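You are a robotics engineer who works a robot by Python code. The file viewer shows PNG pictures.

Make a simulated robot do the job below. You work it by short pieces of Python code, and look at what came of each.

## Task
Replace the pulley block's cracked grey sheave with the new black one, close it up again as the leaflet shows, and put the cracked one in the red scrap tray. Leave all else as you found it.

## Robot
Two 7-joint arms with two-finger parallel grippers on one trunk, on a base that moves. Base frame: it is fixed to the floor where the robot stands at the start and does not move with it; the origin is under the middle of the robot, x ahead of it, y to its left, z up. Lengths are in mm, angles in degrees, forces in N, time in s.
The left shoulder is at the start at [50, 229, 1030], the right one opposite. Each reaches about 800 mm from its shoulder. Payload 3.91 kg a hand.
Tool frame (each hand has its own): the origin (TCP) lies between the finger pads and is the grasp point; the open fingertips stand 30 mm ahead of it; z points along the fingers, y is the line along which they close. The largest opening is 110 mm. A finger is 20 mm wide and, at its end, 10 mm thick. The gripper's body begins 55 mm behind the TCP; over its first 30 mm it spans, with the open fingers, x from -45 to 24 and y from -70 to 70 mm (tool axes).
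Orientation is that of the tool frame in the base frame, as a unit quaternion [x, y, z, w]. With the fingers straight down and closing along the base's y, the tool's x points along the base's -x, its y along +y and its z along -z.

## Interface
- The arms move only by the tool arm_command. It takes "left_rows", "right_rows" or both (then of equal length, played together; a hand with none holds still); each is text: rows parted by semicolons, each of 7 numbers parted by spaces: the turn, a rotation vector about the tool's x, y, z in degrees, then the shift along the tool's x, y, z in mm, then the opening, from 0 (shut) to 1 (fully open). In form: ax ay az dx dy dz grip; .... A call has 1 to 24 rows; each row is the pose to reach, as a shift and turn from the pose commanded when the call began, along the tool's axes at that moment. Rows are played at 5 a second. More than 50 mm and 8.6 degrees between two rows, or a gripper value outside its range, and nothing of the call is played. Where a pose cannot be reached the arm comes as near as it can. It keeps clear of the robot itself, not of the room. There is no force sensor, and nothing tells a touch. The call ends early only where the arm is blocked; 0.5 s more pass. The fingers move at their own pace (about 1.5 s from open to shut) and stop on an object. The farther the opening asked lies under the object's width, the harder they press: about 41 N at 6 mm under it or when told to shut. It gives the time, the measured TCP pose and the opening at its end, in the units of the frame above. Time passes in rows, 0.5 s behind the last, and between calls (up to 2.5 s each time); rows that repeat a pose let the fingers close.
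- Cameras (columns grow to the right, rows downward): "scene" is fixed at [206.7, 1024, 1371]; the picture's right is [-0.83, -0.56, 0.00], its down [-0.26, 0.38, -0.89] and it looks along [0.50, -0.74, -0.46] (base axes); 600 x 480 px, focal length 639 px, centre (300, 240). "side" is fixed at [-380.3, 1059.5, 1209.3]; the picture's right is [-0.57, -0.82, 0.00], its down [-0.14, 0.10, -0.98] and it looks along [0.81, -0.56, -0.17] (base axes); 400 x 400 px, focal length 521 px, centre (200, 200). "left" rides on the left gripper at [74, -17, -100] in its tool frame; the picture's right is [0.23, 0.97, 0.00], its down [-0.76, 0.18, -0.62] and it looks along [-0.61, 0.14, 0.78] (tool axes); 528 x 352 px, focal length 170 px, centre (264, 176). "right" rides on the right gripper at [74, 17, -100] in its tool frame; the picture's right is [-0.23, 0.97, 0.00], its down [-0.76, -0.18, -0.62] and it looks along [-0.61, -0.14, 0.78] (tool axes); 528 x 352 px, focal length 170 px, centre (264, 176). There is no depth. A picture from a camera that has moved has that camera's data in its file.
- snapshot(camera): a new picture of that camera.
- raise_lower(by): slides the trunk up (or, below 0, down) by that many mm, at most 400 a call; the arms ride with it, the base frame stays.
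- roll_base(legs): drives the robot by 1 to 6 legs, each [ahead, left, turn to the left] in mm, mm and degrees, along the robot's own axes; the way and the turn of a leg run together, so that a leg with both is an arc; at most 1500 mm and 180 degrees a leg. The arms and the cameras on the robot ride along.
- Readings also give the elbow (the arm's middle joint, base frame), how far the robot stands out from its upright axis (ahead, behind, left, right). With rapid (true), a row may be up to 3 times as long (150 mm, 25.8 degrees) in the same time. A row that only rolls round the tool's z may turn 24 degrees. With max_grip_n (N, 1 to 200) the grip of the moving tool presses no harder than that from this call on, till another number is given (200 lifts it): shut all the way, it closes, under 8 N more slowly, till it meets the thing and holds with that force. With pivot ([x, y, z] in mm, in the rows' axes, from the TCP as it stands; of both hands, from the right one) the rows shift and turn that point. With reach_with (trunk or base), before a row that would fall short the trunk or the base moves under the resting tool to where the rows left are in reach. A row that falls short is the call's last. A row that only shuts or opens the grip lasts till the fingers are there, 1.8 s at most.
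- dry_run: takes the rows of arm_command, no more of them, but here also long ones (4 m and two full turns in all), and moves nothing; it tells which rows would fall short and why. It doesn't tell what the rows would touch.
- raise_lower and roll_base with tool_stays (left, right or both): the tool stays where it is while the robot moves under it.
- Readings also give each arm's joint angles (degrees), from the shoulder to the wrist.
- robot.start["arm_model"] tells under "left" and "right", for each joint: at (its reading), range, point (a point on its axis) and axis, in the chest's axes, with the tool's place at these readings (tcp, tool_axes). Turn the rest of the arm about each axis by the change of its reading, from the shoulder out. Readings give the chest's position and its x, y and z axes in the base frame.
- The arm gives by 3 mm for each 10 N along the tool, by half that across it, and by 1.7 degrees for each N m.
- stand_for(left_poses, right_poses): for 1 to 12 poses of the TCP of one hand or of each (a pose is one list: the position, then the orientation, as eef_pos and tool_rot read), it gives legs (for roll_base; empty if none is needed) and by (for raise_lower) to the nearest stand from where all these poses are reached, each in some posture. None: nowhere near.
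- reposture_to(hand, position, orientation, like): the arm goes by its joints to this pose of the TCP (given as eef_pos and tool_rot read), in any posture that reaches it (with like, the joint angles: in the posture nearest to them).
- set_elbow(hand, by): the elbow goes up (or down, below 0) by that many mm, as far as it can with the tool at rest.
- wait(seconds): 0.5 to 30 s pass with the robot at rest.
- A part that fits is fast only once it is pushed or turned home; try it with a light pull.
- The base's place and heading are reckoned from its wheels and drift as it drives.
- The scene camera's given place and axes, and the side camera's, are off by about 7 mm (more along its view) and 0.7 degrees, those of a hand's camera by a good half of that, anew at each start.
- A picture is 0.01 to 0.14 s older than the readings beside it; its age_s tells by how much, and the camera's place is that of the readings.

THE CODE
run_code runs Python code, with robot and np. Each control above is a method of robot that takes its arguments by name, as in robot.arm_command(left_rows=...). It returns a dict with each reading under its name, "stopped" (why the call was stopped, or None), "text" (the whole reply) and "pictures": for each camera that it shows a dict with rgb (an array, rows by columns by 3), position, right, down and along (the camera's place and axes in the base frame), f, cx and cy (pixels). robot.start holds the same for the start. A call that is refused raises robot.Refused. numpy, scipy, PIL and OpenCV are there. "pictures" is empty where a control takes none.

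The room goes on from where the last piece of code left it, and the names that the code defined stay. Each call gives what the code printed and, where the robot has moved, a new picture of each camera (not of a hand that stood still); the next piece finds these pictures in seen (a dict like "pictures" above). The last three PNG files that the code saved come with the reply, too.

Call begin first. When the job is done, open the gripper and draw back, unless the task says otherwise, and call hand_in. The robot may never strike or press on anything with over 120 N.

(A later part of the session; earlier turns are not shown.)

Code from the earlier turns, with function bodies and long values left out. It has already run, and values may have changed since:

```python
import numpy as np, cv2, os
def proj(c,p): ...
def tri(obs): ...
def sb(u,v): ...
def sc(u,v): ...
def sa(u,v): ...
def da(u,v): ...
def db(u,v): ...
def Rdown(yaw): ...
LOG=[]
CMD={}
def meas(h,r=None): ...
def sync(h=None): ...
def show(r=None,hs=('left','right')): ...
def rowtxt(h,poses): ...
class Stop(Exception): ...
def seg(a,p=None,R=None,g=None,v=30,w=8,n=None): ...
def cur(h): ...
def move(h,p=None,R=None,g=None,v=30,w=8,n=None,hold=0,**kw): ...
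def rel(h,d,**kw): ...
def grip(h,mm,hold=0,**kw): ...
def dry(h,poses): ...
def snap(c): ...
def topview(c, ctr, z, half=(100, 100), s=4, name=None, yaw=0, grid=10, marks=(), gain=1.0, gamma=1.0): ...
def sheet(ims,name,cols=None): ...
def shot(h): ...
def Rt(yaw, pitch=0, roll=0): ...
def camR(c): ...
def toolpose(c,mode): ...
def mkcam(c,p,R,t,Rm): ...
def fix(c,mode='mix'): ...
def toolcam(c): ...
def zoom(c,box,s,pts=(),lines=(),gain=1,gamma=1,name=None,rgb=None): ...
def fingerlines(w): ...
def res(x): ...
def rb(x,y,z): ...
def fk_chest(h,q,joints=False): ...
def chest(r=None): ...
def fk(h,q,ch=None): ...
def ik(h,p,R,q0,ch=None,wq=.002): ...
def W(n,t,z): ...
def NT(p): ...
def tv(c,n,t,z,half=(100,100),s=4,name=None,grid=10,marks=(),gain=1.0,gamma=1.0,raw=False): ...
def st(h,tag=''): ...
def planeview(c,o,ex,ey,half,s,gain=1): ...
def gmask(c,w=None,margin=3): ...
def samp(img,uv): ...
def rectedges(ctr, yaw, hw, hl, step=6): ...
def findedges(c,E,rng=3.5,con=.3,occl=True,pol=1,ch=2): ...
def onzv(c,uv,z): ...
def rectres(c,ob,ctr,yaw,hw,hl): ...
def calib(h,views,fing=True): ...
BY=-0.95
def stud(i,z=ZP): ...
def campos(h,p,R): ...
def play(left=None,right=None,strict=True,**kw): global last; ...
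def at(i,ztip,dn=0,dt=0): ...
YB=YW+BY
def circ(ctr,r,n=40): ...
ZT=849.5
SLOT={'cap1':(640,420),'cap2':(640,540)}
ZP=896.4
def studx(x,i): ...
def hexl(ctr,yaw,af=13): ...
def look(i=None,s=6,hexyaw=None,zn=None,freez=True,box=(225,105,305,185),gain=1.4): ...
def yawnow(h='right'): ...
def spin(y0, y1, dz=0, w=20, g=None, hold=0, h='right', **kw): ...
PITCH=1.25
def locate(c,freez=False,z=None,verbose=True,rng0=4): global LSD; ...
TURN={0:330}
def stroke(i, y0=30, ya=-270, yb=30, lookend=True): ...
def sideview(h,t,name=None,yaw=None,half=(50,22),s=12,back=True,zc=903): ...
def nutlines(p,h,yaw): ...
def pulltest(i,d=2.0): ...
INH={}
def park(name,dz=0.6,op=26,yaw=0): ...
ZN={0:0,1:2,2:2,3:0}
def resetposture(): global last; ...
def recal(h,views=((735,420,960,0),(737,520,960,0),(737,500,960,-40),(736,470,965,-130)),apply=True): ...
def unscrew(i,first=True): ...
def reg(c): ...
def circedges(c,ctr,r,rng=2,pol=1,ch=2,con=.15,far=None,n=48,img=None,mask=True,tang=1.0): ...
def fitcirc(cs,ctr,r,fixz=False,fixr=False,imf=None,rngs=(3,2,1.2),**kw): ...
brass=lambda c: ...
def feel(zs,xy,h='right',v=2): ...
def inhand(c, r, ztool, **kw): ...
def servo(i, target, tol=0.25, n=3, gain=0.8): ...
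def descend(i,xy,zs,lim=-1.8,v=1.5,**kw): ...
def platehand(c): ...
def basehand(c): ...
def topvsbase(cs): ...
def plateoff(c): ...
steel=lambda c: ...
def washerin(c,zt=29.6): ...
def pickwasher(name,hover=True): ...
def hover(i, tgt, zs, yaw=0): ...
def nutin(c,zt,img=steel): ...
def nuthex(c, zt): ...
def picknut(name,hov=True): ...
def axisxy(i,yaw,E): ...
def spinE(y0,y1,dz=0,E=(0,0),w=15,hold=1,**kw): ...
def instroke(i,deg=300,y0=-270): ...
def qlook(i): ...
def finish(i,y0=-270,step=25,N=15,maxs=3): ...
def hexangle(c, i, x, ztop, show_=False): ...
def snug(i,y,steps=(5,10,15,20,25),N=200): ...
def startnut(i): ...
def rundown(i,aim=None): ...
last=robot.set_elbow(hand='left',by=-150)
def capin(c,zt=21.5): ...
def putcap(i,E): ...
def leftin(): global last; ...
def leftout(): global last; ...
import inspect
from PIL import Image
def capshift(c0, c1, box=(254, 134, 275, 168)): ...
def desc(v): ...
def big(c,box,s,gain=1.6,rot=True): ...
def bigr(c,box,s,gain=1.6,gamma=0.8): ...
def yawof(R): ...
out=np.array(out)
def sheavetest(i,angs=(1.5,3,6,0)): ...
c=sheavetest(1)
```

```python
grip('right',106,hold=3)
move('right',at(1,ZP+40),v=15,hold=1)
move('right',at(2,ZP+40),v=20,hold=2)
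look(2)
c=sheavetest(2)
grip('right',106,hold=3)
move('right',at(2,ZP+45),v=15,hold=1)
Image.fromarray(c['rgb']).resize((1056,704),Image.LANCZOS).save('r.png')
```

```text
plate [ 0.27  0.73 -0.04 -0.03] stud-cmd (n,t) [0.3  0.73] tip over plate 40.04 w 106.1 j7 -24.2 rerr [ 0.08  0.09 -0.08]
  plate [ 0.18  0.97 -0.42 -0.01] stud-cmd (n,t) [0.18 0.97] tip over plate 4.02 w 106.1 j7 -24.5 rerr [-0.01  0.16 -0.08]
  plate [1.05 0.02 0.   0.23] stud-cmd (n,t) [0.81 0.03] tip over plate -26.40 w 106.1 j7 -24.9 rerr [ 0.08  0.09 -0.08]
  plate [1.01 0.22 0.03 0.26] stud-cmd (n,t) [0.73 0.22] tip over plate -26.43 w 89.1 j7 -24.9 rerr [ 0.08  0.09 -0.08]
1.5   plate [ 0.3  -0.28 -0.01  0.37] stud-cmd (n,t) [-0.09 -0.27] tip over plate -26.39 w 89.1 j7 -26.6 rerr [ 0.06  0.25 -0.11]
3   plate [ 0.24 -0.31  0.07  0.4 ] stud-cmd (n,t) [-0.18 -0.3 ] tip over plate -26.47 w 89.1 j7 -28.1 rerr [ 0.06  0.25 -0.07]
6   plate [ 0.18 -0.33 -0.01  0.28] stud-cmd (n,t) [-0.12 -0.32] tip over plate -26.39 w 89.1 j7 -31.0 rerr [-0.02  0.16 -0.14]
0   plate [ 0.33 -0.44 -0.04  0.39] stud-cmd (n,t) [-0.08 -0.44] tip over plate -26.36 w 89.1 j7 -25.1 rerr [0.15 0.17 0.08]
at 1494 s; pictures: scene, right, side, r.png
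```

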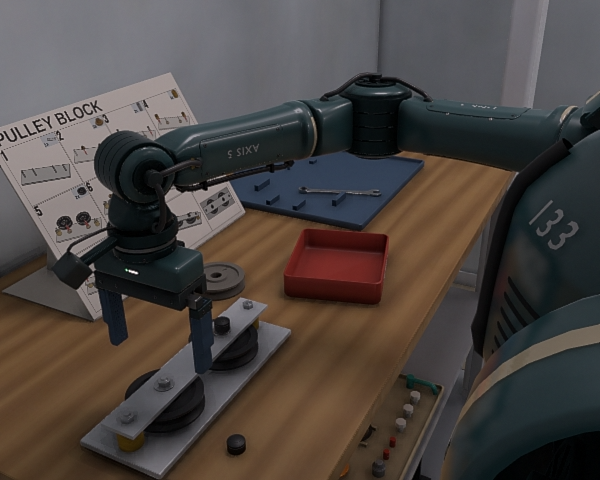

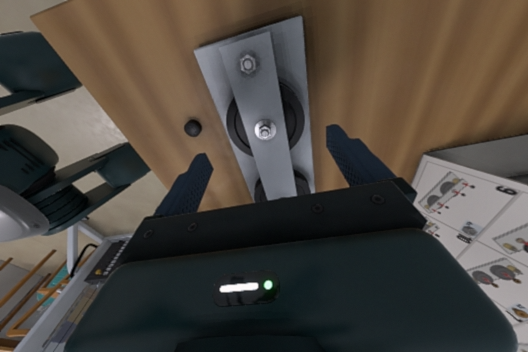

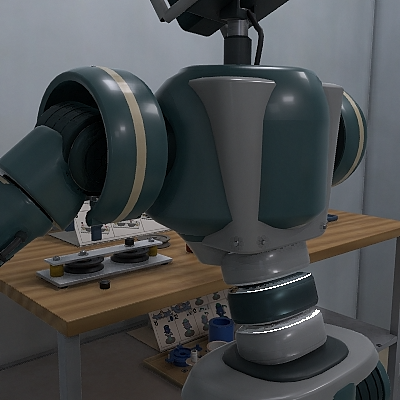

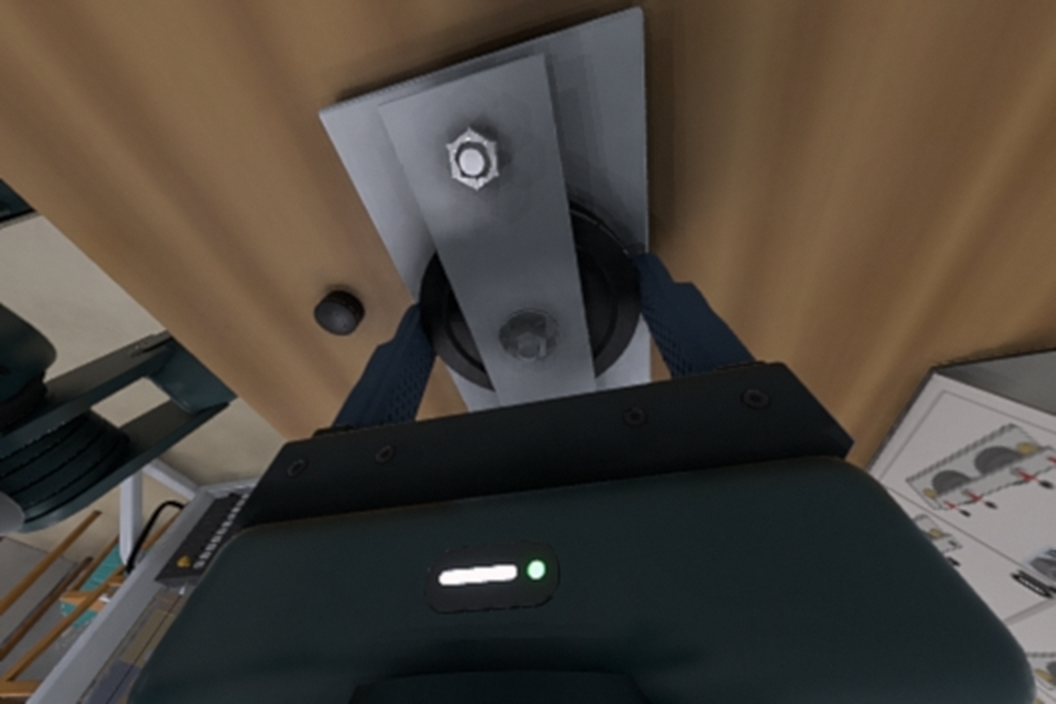

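```python
import dis,io,linecache
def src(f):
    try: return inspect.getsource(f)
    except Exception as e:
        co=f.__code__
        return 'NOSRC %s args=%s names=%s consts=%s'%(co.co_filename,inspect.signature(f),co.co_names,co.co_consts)
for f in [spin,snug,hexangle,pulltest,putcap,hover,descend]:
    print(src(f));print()
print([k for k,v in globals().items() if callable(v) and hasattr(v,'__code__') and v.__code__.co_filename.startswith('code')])
for r in out:
    if 182<r[1]<215 or 1000<r[1]<1060:
        print('%4d t%6.1f n%6.1f t%6.1f z%6.1f dz%5.1f yaw%5.0f'%tuple(r))
dzs=np.array([NT(e[2][0])[2]-NT(e[1][0])[2] for e in LOG if e[0]=='right' and 950<e[1][0][2]<1000 and e[5]>140])
print(len(dzs),dzs.mean(),dzs.std(),np.percentile(dzs,[1,5,50,95,99]))
print(SLOT)
```

```text
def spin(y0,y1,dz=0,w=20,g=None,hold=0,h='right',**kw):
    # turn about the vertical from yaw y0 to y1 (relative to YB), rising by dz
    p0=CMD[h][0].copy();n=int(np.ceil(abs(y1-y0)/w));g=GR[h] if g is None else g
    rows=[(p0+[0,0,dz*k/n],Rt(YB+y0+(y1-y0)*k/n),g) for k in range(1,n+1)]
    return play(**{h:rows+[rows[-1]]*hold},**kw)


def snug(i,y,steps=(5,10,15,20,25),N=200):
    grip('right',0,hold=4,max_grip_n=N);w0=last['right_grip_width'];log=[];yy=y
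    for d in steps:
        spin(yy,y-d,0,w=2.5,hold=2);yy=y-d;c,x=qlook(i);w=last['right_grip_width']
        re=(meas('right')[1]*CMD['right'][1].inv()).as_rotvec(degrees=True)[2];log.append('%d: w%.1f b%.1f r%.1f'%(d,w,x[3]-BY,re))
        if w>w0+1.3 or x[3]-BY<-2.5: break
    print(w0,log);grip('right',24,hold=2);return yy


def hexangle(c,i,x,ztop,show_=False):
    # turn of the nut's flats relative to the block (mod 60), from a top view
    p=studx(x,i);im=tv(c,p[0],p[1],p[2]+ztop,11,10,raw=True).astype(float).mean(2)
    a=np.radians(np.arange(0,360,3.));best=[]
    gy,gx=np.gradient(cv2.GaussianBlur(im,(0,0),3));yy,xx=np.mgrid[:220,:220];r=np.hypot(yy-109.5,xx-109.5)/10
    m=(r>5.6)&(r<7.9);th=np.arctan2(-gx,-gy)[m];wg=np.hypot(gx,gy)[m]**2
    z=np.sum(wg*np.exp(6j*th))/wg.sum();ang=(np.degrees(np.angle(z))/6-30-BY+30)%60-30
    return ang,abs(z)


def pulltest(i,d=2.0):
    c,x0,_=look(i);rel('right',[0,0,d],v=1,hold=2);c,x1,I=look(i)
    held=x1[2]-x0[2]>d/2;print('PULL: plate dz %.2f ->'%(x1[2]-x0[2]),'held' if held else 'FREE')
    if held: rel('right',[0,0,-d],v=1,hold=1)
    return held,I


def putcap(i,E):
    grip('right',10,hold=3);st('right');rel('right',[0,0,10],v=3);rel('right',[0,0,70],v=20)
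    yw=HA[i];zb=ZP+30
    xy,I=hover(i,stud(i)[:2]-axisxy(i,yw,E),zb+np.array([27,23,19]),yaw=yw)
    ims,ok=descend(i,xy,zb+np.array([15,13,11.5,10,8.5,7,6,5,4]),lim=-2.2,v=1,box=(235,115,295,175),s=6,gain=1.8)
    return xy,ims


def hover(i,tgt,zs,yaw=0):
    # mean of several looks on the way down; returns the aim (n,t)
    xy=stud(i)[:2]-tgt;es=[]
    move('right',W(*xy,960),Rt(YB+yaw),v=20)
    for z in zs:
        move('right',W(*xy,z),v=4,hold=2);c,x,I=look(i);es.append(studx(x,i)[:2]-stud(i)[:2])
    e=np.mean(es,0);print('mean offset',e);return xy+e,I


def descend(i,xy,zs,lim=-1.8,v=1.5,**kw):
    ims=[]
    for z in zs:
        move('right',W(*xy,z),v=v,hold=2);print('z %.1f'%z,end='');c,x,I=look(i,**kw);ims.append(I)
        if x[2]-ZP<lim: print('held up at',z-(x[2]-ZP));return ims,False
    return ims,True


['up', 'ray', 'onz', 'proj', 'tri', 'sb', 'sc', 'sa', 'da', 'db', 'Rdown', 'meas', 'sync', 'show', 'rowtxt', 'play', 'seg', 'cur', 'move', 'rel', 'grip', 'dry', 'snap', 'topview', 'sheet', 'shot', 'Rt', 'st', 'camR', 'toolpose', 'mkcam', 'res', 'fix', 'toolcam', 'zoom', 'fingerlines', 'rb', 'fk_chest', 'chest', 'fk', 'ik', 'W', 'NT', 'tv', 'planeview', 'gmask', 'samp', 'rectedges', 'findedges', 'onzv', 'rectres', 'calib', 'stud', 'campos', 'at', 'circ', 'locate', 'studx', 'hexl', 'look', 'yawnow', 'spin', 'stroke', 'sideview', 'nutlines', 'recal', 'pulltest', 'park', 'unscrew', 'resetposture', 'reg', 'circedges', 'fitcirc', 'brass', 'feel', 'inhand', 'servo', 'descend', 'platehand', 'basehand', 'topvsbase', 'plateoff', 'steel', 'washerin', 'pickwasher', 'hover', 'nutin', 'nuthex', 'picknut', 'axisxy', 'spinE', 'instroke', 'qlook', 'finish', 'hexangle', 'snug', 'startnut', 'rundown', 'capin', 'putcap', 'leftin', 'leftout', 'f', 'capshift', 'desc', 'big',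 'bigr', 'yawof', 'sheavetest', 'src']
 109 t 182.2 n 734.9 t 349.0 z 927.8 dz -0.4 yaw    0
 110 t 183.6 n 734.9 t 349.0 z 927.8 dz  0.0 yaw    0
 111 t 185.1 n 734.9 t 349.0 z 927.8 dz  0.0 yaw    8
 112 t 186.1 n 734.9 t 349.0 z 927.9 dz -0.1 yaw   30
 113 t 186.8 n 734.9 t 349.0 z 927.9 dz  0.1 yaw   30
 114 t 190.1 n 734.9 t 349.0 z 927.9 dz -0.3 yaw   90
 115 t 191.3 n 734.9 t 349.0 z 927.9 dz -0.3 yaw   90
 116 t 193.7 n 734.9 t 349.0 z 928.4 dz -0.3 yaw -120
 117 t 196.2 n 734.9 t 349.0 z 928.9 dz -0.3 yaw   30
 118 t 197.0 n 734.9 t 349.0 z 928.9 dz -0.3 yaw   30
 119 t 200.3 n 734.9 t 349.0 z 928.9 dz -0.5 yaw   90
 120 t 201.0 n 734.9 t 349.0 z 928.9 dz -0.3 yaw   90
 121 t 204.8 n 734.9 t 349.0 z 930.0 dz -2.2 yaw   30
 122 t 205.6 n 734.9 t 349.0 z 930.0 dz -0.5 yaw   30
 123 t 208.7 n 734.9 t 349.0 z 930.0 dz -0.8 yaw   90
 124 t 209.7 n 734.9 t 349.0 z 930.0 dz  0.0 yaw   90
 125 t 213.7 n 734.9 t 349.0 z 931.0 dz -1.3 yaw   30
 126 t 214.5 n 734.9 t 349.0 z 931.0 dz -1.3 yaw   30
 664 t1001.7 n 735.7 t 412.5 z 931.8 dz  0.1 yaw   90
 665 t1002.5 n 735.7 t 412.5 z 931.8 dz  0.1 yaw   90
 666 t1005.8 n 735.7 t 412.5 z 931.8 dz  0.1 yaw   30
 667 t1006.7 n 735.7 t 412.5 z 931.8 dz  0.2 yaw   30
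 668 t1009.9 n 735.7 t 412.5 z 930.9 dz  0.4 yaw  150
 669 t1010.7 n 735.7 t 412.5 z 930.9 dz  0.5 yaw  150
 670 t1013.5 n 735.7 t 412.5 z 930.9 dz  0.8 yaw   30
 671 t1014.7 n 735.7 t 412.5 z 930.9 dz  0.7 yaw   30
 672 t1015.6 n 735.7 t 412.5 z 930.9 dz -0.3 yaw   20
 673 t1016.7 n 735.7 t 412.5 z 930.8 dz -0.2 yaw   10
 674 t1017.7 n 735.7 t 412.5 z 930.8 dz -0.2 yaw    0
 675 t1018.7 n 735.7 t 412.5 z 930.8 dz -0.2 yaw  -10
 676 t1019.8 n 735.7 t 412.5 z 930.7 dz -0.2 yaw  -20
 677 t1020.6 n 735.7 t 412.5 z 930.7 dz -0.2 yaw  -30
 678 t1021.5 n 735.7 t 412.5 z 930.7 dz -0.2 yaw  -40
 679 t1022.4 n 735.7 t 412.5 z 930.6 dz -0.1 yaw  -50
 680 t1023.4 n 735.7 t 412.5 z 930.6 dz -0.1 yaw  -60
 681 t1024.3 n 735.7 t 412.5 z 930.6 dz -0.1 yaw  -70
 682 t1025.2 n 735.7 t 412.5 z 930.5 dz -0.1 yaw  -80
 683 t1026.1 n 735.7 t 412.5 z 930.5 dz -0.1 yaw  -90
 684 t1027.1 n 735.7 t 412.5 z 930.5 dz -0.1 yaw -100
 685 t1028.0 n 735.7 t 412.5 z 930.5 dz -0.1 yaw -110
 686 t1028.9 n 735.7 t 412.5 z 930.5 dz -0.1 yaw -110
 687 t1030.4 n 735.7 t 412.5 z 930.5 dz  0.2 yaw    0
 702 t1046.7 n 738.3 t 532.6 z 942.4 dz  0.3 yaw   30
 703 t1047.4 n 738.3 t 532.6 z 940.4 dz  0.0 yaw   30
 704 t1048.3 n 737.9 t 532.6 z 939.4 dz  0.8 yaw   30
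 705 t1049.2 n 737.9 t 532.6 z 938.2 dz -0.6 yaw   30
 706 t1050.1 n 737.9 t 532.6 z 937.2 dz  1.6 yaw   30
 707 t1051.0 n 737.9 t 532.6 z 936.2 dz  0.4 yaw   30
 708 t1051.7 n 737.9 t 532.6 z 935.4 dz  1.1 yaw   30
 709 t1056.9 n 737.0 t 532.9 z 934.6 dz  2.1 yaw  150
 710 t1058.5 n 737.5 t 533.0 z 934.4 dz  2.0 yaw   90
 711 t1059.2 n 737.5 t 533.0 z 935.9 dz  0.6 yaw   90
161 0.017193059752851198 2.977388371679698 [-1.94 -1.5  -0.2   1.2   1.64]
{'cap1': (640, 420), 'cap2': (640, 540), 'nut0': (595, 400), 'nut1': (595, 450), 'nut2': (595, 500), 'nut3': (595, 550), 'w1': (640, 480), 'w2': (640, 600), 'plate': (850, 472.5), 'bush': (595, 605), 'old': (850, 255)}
at 1494 s; pictures: none, as the robot has not moved
```

```python
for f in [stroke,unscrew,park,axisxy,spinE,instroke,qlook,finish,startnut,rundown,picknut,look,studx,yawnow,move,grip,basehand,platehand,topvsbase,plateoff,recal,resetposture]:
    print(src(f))
print(TURN,INH)
```

```text
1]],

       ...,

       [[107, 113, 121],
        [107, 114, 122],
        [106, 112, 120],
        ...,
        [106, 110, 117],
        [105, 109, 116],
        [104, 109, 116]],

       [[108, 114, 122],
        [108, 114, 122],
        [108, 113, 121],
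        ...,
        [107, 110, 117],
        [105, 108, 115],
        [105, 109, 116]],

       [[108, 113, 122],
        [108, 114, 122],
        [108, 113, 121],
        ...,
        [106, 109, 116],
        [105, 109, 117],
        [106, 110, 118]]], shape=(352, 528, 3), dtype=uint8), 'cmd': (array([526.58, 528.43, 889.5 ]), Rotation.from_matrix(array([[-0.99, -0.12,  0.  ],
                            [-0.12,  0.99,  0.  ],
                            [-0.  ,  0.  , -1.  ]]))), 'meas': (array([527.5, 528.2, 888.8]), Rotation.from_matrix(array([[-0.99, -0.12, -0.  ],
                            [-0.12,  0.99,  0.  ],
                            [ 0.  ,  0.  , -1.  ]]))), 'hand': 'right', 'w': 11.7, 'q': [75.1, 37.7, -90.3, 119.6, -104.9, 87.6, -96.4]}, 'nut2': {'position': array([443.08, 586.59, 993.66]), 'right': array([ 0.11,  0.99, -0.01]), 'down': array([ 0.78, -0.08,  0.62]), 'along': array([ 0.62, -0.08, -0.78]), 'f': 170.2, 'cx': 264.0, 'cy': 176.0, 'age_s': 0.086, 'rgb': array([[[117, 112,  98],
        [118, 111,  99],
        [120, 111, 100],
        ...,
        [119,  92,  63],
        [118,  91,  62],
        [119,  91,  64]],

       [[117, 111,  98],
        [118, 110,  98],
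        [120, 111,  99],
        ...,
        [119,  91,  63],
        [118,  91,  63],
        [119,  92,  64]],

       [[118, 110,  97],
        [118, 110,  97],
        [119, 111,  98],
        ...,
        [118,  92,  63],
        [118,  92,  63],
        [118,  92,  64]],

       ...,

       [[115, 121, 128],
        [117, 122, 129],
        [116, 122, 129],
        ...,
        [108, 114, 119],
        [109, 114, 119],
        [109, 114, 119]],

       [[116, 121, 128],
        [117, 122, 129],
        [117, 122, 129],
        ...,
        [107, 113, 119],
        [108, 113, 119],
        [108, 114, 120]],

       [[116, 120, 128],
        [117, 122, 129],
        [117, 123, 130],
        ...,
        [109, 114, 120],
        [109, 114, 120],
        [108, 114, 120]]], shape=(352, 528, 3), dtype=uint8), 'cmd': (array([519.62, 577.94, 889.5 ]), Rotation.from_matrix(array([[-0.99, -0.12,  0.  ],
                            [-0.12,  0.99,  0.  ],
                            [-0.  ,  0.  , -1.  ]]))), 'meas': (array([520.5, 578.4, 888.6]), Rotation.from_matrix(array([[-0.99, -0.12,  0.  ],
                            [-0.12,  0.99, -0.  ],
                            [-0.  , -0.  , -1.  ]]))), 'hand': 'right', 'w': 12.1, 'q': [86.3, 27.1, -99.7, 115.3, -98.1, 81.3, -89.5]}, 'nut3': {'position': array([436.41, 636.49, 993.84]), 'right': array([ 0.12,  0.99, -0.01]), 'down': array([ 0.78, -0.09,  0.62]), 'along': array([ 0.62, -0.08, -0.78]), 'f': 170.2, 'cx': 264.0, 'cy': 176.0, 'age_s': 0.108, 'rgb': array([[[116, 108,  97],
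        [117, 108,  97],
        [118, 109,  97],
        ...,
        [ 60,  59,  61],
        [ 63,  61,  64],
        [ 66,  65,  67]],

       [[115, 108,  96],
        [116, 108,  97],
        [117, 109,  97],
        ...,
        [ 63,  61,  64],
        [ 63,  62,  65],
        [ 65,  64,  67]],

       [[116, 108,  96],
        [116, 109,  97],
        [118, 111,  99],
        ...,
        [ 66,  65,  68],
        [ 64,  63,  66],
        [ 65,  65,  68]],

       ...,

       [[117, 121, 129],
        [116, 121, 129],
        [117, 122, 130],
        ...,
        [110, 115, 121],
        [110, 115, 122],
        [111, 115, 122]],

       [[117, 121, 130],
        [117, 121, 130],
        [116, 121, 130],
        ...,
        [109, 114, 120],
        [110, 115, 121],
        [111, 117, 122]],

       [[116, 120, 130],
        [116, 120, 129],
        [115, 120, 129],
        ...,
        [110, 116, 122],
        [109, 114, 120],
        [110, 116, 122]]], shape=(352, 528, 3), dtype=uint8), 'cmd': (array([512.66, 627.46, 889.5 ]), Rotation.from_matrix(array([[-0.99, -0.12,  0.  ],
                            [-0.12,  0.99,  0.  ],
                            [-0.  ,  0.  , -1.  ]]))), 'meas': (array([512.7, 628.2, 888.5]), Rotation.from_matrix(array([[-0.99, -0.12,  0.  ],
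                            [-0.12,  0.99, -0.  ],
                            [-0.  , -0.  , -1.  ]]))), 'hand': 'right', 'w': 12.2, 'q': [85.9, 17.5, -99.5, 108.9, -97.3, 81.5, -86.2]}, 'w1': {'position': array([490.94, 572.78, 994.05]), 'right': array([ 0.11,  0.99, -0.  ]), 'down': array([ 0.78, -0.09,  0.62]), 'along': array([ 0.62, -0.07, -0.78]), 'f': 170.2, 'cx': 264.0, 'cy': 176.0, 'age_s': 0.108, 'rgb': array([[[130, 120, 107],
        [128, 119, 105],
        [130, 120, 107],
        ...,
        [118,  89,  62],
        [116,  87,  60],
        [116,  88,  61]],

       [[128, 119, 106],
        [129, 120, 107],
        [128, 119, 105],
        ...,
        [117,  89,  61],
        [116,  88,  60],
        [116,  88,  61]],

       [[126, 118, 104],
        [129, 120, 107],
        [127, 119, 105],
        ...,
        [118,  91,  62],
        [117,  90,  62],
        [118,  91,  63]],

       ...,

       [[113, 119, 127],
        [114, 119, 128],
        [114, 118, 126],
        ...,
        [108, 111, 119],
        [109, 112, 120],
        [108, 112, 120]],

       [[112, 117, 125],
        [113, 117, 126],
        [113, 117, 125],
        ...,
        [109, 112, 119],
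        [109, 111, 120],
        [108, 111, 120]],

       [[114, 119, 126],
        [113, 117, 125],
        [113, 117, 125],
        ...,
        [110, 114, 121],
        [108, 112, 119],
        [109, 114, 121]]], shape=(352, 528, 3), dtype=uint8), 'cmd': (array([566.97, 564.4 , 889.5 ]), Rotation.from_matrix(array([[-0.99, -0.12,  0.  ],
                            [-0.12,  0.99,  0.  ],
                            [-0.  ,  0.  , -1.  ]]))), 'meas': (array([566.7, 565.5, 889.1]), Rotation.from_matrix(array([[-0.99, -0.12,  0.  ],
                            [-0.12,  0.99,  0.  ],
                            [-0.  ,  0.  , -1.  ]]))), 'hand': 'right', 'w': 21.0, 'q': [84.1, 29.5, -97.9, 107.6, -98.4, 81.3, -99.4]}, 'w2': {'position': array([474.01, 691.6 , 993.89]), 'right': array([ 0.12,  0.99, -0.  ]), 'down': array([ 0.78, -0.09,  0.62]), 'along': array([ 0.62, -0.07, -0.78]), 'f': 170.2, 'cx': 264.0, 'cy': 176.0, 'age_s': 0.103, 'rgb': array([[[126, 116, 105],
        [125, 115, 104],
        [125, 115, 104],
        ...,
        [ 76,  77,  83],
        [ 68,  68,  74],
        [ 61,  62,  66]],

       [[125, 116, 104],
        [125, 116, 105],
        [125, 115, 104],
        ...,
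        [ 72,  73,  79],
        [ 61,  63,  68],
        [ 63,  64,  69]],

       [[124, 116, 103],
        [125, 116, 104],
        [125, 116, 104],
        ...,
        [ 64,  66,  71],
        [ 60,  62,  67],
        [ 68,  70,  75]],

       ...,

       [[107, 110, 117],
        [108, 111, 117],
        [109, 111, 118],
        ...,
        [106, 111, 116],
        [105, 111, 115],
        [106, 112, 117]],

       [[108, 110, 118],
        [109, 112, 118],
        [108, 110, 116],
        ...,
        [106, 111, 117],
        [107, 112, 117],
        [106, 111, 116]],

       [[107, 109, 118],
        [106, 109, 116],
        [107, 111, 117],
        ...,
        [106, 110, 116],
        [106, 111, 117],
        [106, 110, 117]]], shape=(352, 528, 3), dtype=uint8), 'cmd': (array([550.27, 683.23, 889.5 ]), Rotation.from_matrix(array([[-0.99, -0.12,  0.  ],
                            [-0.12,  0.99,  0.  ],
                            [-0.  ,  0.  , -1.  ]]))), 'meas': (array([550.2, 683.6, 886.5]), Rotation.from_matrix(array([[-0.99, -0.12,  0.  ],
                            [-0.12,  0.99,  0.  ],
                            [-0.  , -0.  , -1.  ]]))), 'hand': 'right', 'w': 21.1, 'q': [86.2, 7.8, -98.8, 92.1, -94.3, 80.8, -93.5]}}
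at 1494 s; pictures: none, as the robot has not moved
```

```python
move('right',at(1,ZP+45),Rt(YB),g=30/110,v=20,hold=1)
resetposture(); recal('right')
move('right',at(1,ZP+30),Rt(YB),v=20,hold=1)
move('right',at(1,ZP+6.2),v=4,hold=2)
c,x,I0=look(1,s=8,box=(235,120,295,180),gain=2.2)
grip('right',10,hold=3)
c,x,I1=look(1,s=8,box=(235,120,295,180),gain=2.2)
z0=6.2-(x[2]-ZP)
for dz in np.arange(0.5,5.1,0.5):
    move('right',at(1,ZP+z0+dz),v=1,hold=2)
    print(dz,end=' ')
    c,x,I2=look(1,s=8,box=(235,120,295,180),gain=2.2)
    if dz-(x[2]-ZP)>1.0: break
sheet([I0,I1,I2],'a.png')
```

```text
None [155.6, 584.1, 1134.2]
left p [630.4 977.  959.2] err [ 0.27 -0.21 -0.8 ] rerr [-0.24  0.22 -0.05] w 109.9 q [15.8, 50.4, -12.7, 121.1, -153.8, 63.2, -144.9]
right p [671.  511.9 970.4] err [-0.23  1.   -1.  ] rerr [ 0.01 -0.23 -0.05] w 30.3 q [100.0, 33.6, -98.8, 90.7, -81.8, 86.7, -122.4]
plate d(n,t,z,yaw) [ 0.14 -0.18  0.61 -0.13] sd [0.05 0.05 0.05 0.03] 48 89
plate d(n,t,z,yaw) [ 0.69 -0.49  0.28 -0.08] sd [0.06 0.06 0.07 0.04] 45 92
plate d(n,t,z,yaw) [-0.11 -0.48  0.47 -0.14] sd [0.05 0.07 0.09 0.03] 23 77
plate d(n,t,z,yaw) [ 0.12 -0.06 -0.17 -0.1 ] sd [0.06 0.07 0.09 0.04] 27 71
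mean [ 0.21 -0.3   0.3  -0.11]
  plate [-0.17 -0.34 -0.44 -0.09] stud-cmd (n,t) [-0.26 -0.34] tip over plate 6.64 w 30.3 j7 -121.8 rerr [ 0.23  0.01 -0.4 ]
  plate [-0.11 -0.24 -0.41 -0.07] stud-cmd (n,t) [-0.19 -0.24] tip over plate 6.61 w 19.7 j7 -122.3 rerr [0.23 0.01 0.06]
0.5   plate [-0.16 -0.23  0.51 -0.07] stud-cmd (n,t) [-0.23 -0.23] tip over plate 6.60 w 19.7 j7 -122.4 rerr [0.34 0.02 0.06]
1.0   plate [-0.28 -0.81 -0.65 -0.04] stud-cmd (n,t) [-0.32 -0.81] tip over plate 8.25 w 19.7 j7 -122.3 rerr [ 0.12 -0.11  0.17]
at 1515 s; pictures: scene, right, side, a.png
```

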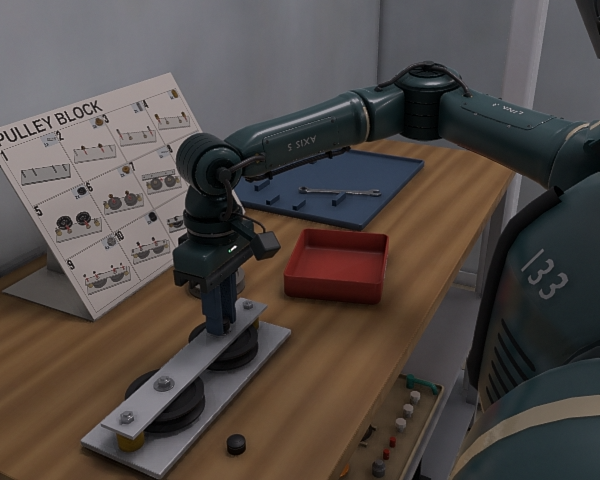

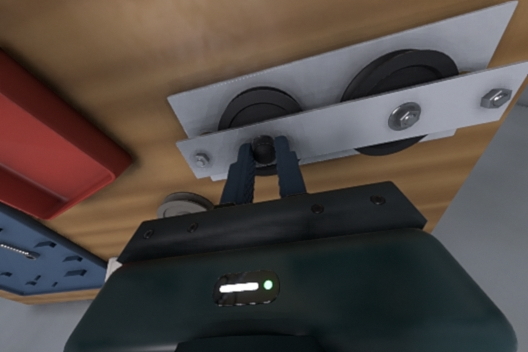

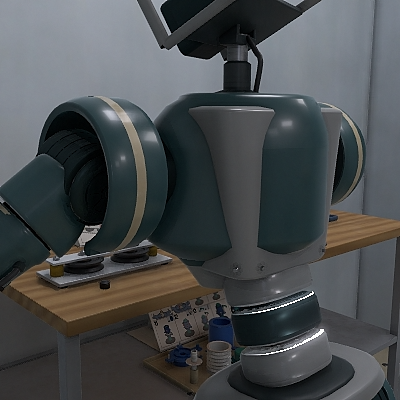

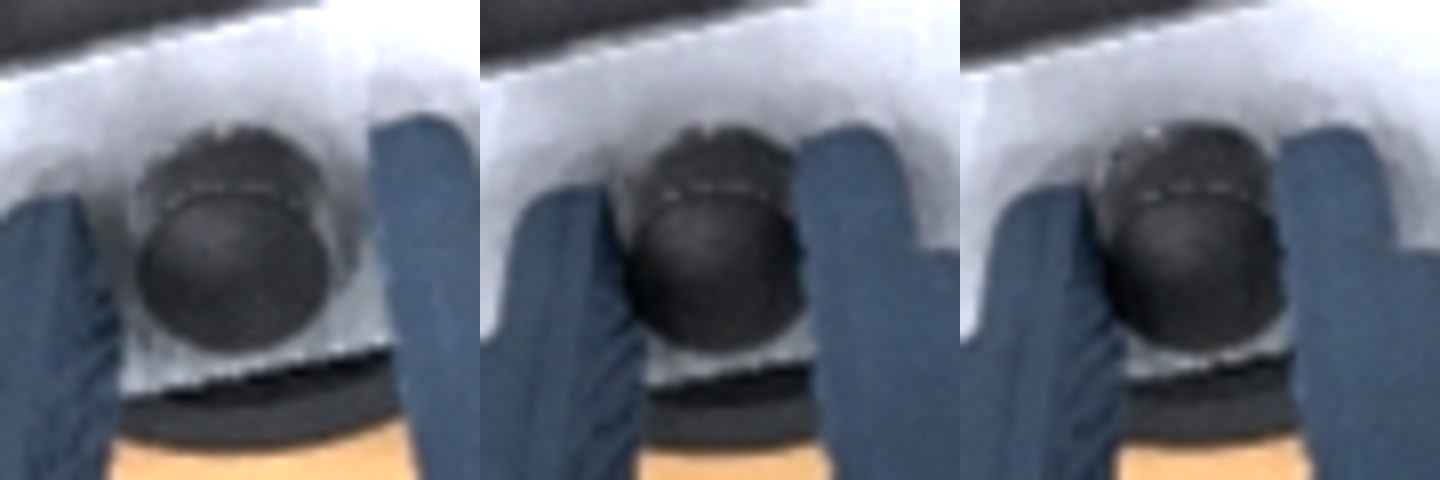

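```python
print(ZT)
ims=park('cap1',dz=881.9-(ZT+30),op=32)
sheet(ims,'a.png')
i=0
move('right',at(i,935),Rt(YB),g=24/110);move('right',at(i,ZP+ZN[i]+3),v=8,hold=2);c,x0,I=look(i,box=(235,120,295,180),s=7);print(hexangle(c,i,x0,6.5+ZN[i]))
I.save('b.png')
```

```text
849.5
 cmd [640.  420.  881.9] meas [640.42 422.38 882.5 ] fkc [ 403.69 -138.29 -252.73] rerr [0.11 0.01 0.06] w 19.7 j7 -105.4 ch 1134.9
  plate [-0.16 -0.17  0.13  0.11] stud-cmd (n,t) [ 0.08 -0.18] tip over plate 2.87 w 23.8 j7 -128.9 rerr [0.   0.   0.17]
(np.float64(13.44547197968248), np.float64(0.4223868496307668))
at 1526 s; pictures: scene, right, side, a.png, b.png
```

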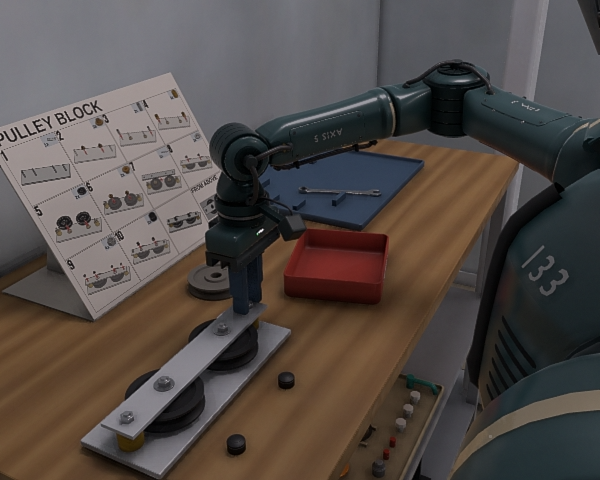

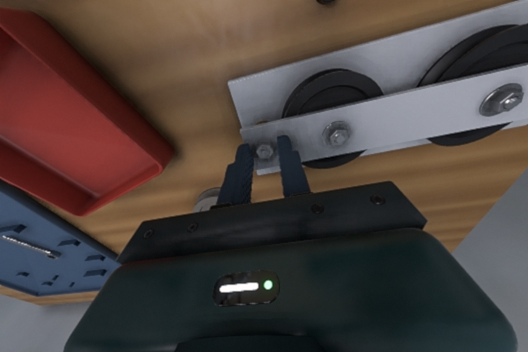

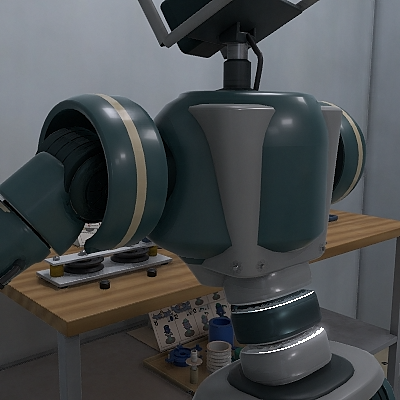

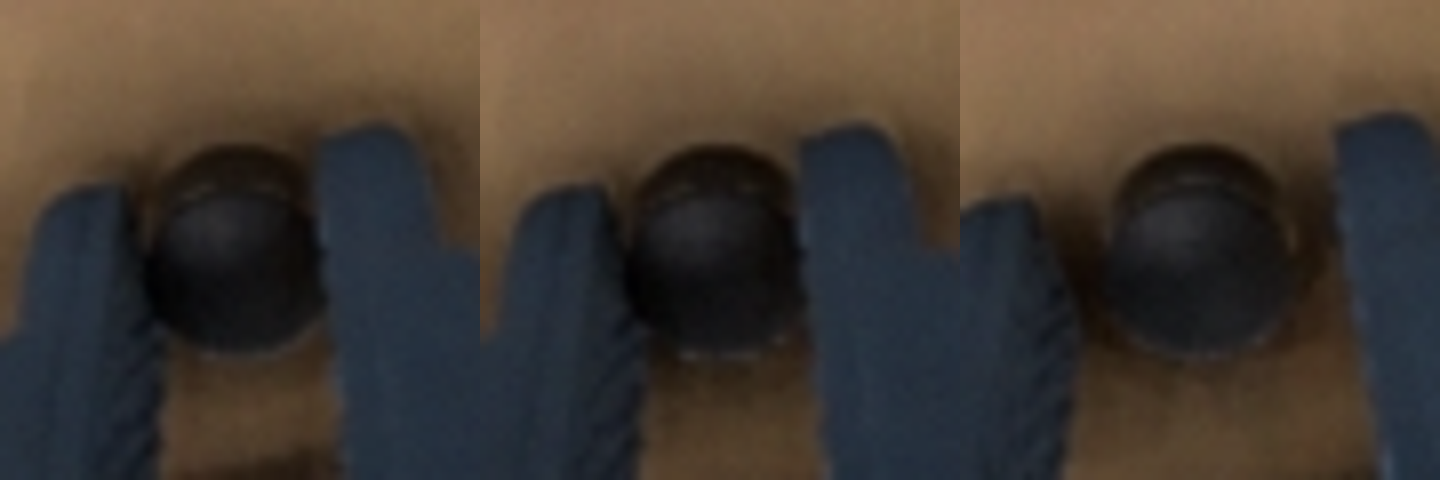

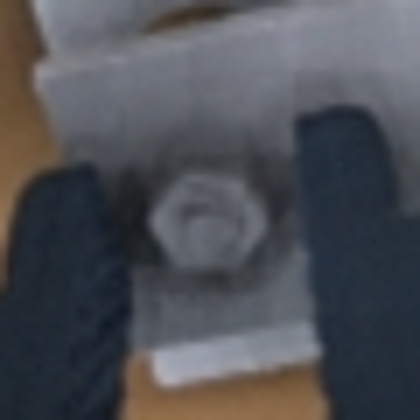

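```python
def breaktest(i,a0,Ns=(4,10,20,30,200),steps=(4,8,12,16,20)):
    a=a0
    for N in Ns:
        y=a-60
        move('right',at(i,ZP+ZN[i]+2.2),Rt(YB+y),w=8,hold=2)
        grip('right',0,hold=10,max_grip_n=N);w0=last['right_grip_width'];log=[];yy=y
        for d in steps:
            spin(yy,y+d,0,w=2,hold=2);yy=y+d;c,x=qlook(i);w=last['right_grip_width']
            re=(meas('right')[1]*CMD['right'][1].inv()).as_rotvec(degrees=True)[2];log.append('%d: w%.1f b%.2f r%.2f'%(d,w,x[3]-BY,re))
        grip('right',24,hold=4,max_grip_n=200);spin(yy,0,w=15,hold=2);c,x,I=look(i,box=(235,120,295,180),s=7);an=hexangle(c,i,x,6.5+ZN[i])
        print('N',N,'w0',w0,log,'hex',np.round(an,2))
        da=(an[0]-a+30)%60-30
        if da>8: return a+da,I
    return a,I
a,I=breaktest(0,13.8)
print(a);I.save('a.png')
```

```text
plate [ 0.17 -0.16 -0.55 -0.06] stud-cmd (n,t) [ 0.04 -0.16] tip over plate 2.75 w 24.2 j7 -128.8 rerr [ 0.36 -0.21  0.06]
N 4 w0 13.0 ['4: w12.9 b0.26 r-0.23', '8: w13.6 b0.22 r-0.28', '12: w13.4 b0.17 r-0.14', '16: w14.1 b0.04 r-0.28', '20: w14.4 b0.07 r-0.08'] hex [15.    0.49]
  plate [ 0.11 -0.08  0.15  0.11] stud-cmd (n,t) [ 0.35 -0.09] tip over plate 2.05 w 24.1 j7 -128.6 rerr [ 0.01 -0.11 -0.05]
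N 10 w0 12.7 ['4: w12.7 b0.11 r-0.13', '8: w13.1 b0.03 r-0.28', '12: w13.1 b0.26 r-0.39', '16: w13.5 b0.19 r-0.50', '20: w14.0 b0.24 r-0.08'] hex [13.08  0.34]
  plate [-0.58 -0.26  0.25  0.16] stud-cmd (n,t) [-0.24 -0.27] tip over plate 1.95 w 23.8 j7 -128.8 rerr [ 0.01 -0.11 -0.05]
N 20 w0 12.4 ['4: w12.4 b0.14 r-0.38', '8: w12.5 b0.10 r-0.43', '12: w13.1 b0.19 r-0.28', '16: w13.5 b0.13 r-0.28', '20: w13.7 b0.08 r-0.55'] hex [16.17  0.38]
  plate [ 0.04 -0.27  0.17 -0.06] stud-cmd (n,t) [-0.09 -0.27] tip over plate 2.03 w 23.8 j7 -128.8 rerr [ 0.12 -0.11 -0.05]
N 30 w0 12.1 ['4: w12.1 b0.12 r-0.38', '8: w12.3 b0.17 r-0.54', '12: w13.3 b0.19 r-0.51', '16: w13.4 b0.23 r-0.39', '20: w13.7 b0.08 r-0.19'] hex [17.38  0.44]
  plate [ 0.16 -0.01 -0.04 -0.05] stud-cmd (n,t) [ 0.05 -0.01] tip over plate 2.24 w 24.1 j7 -128.6 rerr [ 0.01 -0.23 -0.17]
N 200 w0 12.4 ['4: w12.4 b0.09 r-0.74', '8: w12.5 b0.15 r-0.65', '12: w12.5 b0.21 r-0.62', '16: w12.5 b0.10 r-0.86', '20: w12.5 b0.07 r-0.30'] hex [-29.71   0.4 ]
30.28710130049129
at 1585 s; pictures: scene, side, a.png
```

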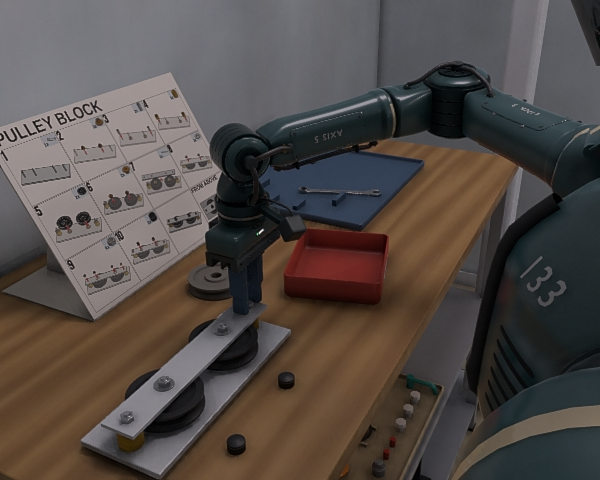

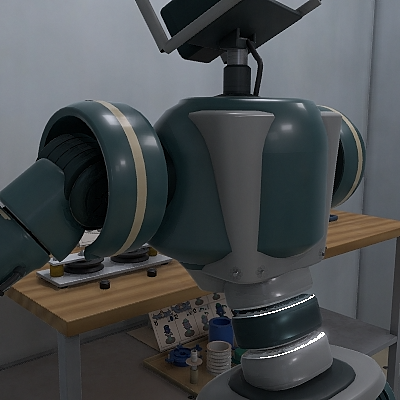

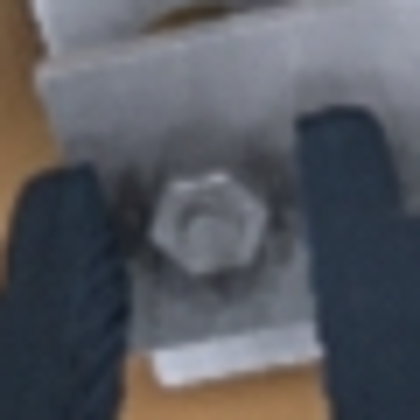

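```python
def loosen(i,a0,aim=None):
    # a0: present flat angle (rel. YB), counted so that 60 is the place as found
    move('right',at(i,ZP+ZN[i]+2.0),Rt(YB),hold=2);c,x0,I=look(i)
    y=a0-180
    spin(0,y,w=23.5,hold=2);c,x1,I=look(i)
    p=(studx(x0,i)+studx(x1,i))/2;print('aim',p-stud(i,ZP))
    move('right',W(p[0],p[1],p[2]+30+ZN[i]+1.7),hold=1)
    grip('right',0,hold=4,max_grip_n=200);w0=last['right_grip_width'];log=[];yy=y
    for d in np.arange(6,60-a0+13,6.):
        spin(yy,y+d,6/360*PITCH,w=2,hold=2);yy=y+d;c,x=qlook(i);w=last['right_grip_width']
        re=(meas('right')[1]*CMD['right'][1].inv()).as_rotvec(degrees=True)[2];log.append('%d: w%.1f b%.1f r%.2f'%(a0+d,w,x[3]-BY,re))
        if w>w0+1.0 or abs(x[3]-BY)>2: print(w0,log,'SLIP');grip('right',24,hold=2);spin(yy,0,w=20,hold=2);return False
    print(w0,log)
    spin(yy,30,(30-yy)/360*PITCH,w=18,hold=1);TURN[i]=150;print('w',last['right_grip_width']);grip('right',24,hold=1);c,x,I=look(i)
    print(hexangle(c,i,x,6.5+ZN[i]+0.5))
    return True
ok=loosen(0,31)
if ok:
    ims,free=unscrew(0,first=False);print(free);sheet(ims,'a.png')
```

```text
plate [-0.09  0.03 -0.23 -0.  ] stud-cmd (n,t) [-0.09  0.03] tip over plate 2.23 w 24.1 j7 -128.4 rerr [ 0.13 -0.22 -0.28]
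  plate [ 0.56 -0.47  0.01 -0.02] stud-cmd (n,t) [ 0.52 -0.47] tip over plate 1.99 w 24.1 j7 20.2 rerr [-0.29  0.14 -0.13]
aim [ 0.21 -0.22 -0.11]
12.2 ['37: w12.2 b0.1 r-0.62', '43: w12.2 b0.1 r-0.25', '49: w12.2 b0.2 r-0.51', '55: w12.2 b0.1 r-0.61', '61: w12.2 b0.3 r-0.32', '67: w12.2 b0.4 r-0.47']
w 12.1
  plate [-1.01 -0.96 -0.34  0.07] stud-cmd (n,t) [-1.07 -0.74] tip over plate 2.55 w 23.9 j7 -159.1 rerr [-0.07  0.22 -0.07]
(np.float64(29.595668125425874), np.float64(0.49723345337690517))
turn 450 w 11.8 11.8 z 3.2539207341291103
  plate [ 0.16 -0.34  0.34 -0.08] stud-cmd (n,t) [-0.23 -0.12] tip over plate 2.92 w 24.3 j7 -158.8 rerr [0.11 0.04 0.04]
turn 750 w 11.8 11.8 z 4.295587400795739
  plate [ 0.13 -0.32  0.3  -0.03] stud-cmd (n,t) [-0.15 -0.1 ] tip over plate 4.00 w 24.0 j7 -158.7 rerr [ 0.11  0.04 -0.07]
turn 1050 w 12.1 12.1 z 5.337254067462368
  plate [ 0.17 -0.51  0.86 -0.07] stud-cmd (n,t) [-0.19 -0.29] tip over plate 4.47 w 24.0 j7 -158.9 rerr [ 0.04 -0.11  0.04]
turn 1350 w 12.1 12.1 z 6.378920734128997
  plate [-0.11 -0.45 -0.01 -0.07] stud-cmd (n,t) [-0.47 -0.23] tip over plate 6.39 w 24.0 j7 -158.7 rerr [ 0.15 -0.07 -0.22]
turn 1650 w 11.9 11.9 z 7.420587400795625
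  plate [-0.77 -0.44  0.13  0.4 ] stud-cmd (n,t) [-0.12 -0.23] tip over plate 7.29 w 11.9 j7 -158.8 rerr [-0.04  0.11  0.04]
  plate [ 0.28 -0.47  2.03 -0.12] stud-cmd (n,t) [-0.19 -0.25] tip over plate 7.39 w 11.9 j7 -158.6 rerr [-0.04  0.11 -0.22]
PULL: plate dz 1.90 -> held
  plate [ 0.13 -0.52 -0.12 -0.12] stud-cmd (n,t) [-0.33 -0.3 ] tip over plate 7.54 w 24.0 j7 -158.6 rerr [-0.04  0.11 -0.22]
turn 1950 w 11.7 11.7 z 8.462254067462254
  plate [-0.1  -0.58 -0.04 -0.13] stud-cmd (n,t) [-0.6  -0.36] tip over plate 8.51 w 11.7 j7 -158.5 rerr [ 0.04 -0.11 -0.22]
  plate [ 0.25 -0.53  0.59 -0.1 ] stud-cmd (n,t) [-0.18 -0.31] tip over plate 9.87 w 11.7 j7 -158.4 rerr [ 0.04 -0.11 -0.33]
PULL: plate dz 0.64 -> FREE
True
at 1654 s; pictures: scene, right, side, a.png
```

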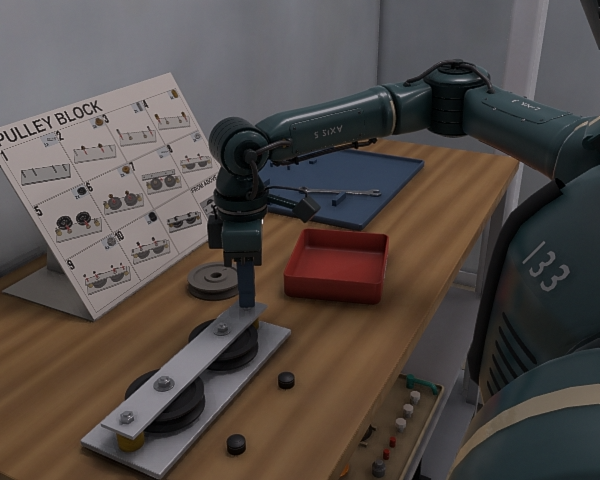

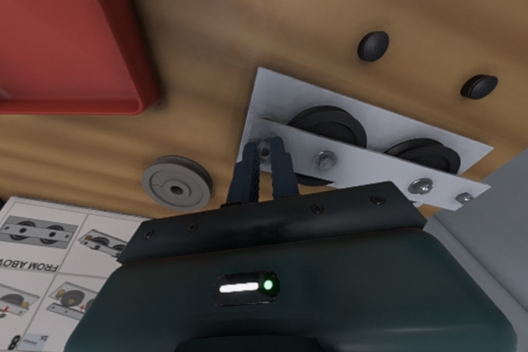

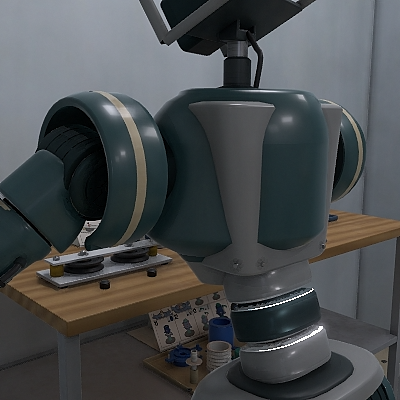

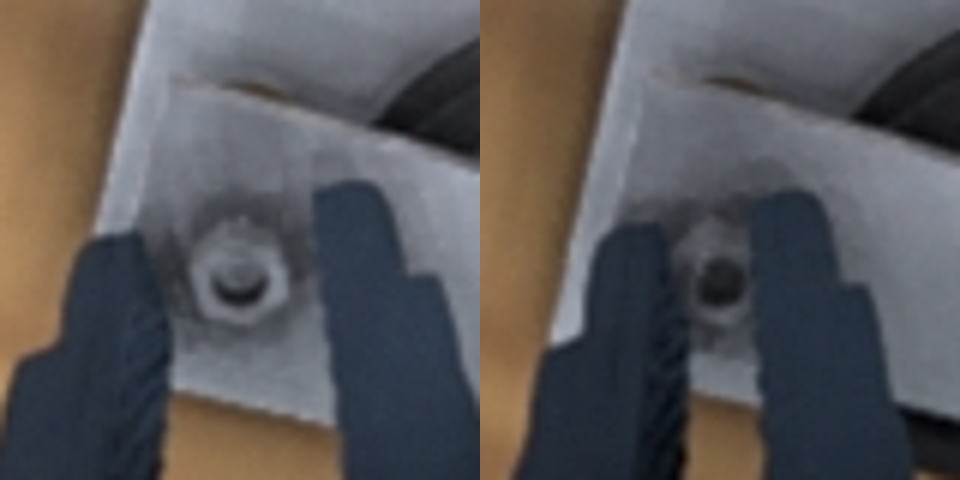

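```python
ims=park('nut0',dz=1.2)
def approach(i):
    move('right',at(i,935),Rt(YB),g=24/110);move('right',at(i,ZP+ZN[i]+3),v=8,hold=2);c,x0,I=look(i,box=(235,120,295,180),s=8)
    an=hexangle(c,i,x0,6.5+ZN[i]);print('hex',an);return an[0],I
a,I=approach(1);ims.append(I)
ok=loosen(1,15)
if ok:
    im2,free=unscrew(1,first=False);print(free);ims+=im2
sheet(ims,'a.png',cols=3)
```

```text
cmd [595.  400.  880.7] meas [595.58 400.81 881.  ] fkc [ 358.25 -157.95 -253.72] rerr [ 0.23  0.01 -0.28] w 11.7 j7 -100.5 ch 1133.6
  plate [0.24 0.11 0.16 0.03] stud-cmd (n,t) [0.27 0.11] tip over plate 4.84 w 24.1 j7 -121.7 rerr [ 0.12 -0.11 -0.28]
hex (np.float64(13.66253860204084), np.float64(0.38494005278098636))
  plate [-0.19 -0.32 -0.06 -0.08] stud-cmd (n,t) [-0.27 -0.32] tip over plate 4.06 w 24.1 j7 -121.8 rerr [ 0.23  0.01 -0.28]
  plate [ 0.18 -0.53 -0.19 -0.11] stud-cmd (n,t) [ 0.06 -0.53] tip over plate 4.19 w 24.1 j7 42.6 rerr [-0.04  0.22 -0.15]
aim [-0.11 -0.43 -0.12]
11.9 ['21: w11.9 b0.2 r-0.51', '27: w11.9 b0.0 r-0.44', '33: w11.9 b0.1 r-0.32', '39: w12.1 b0.0 r-0.25', '45: w12.5 b0.1 r-0.35', '51: w12.5 b0.0 r-0.56', '57: w12.5 b-0.0 r-0.29', '63: w12.5 b-0.2 r-0.57', '69: w12.5 b-0.2 r-0.59']
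w 12.4
  plate [ 0.22 -0.31 -0.13 -0.09] stud-cmd (n,t) [0.23 0.11] tip over plate 4.39 w 24.2 j7 -152.0 rerr [ 0.22  0.07 -0.22]
(np.float64(25.67737082642995), np.float64(0.5848961263748323))
turn 450 w 12.1 12.0 z 5.294996016334608
  plate [-0.3  -0.31  0.33  0.02] stud-cmd (n,t) [-0.17  0.12] tip over plate 4.96 w 24.0 j7 -151.9 rerr [ 0.07  0.15 -0.22]
turn 750 w 11.9 11.9 z 6.3366626830012365
  plate [0.28 0.07 0.5  0.05] stud-cmd (n,t) [0.43 0.5 ] tip over plate 5.84 w 24.1 j7 -152.0 rerr [ 0.22  0.07 -0.07]
turn 1050 w 11.9 11.9 z 7.378329349667865
  plate [-0.25 -0.3   0.61  0.03] stud-cmd (n,t) [-0.11  0.12] tip over plate 6.77 w 23.9 j7 -151.9 rerr [ 0.07  0.14 -0.11]
turn 1350 w 11.7 11.7 z 8.419996016334494
  plate [-0.13 -0.49  0.3  -0.02] stud-cmd (n,t) [-0.04 -0.06] tip over plate 8.12 w 24.1 j7 -151.8 rerr [-0.04 -0.25  0.04]
turn 1650 w 11.9 11.9 z 9.461662683001123
  plate [-0.72 -0.31  0.79  0.51] stud-cmd (n,t) [-0.08  0.11] tip over plate 8.67 w 11.9 j7 -151.9 rerr [-0.04  0.11 -0.07]
  plate [-0.04 -0.48  2.64 -0.05] stud-cmd (n,t) [ 0.01 -0.05] tip over plate 8.83 w 11.9 j7 -151.7 rerr [-0.04  0.11 -0.22]
PULL: plate dz 1.84 -> held
  plate [-0.47 -0.52  0.31 -0.05] stud-cmd (n,t) [-0.41 -0.09] tip over plate 9.16 w 24.2 j7 -151.7 rerr [ 0.    0.   -0.33]
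turn 1950 w 12.3 12.3 z 10.503329349667752
  plate [-0.12 -0.52  0.9   0.06] stud-cmd (n,t) [ 0.05 -0.1 ] tip over plate 9.61 w 12.3 j7 -151.8 rerr [ 0.15 -0.07 -0.22]
  plate [ 0.05 -0.49  0.51 -0.11] stud-cmd (n,t) [ 0.04 -0.06] tip over plate 11.99 w 12.3 j7 -151.7 rerr [ 0.04 -0.11 -0.22]
PULL: plate dz -0.39 -> FREE
True
at 1737 s; pictures: scene, right, side, a.png
```

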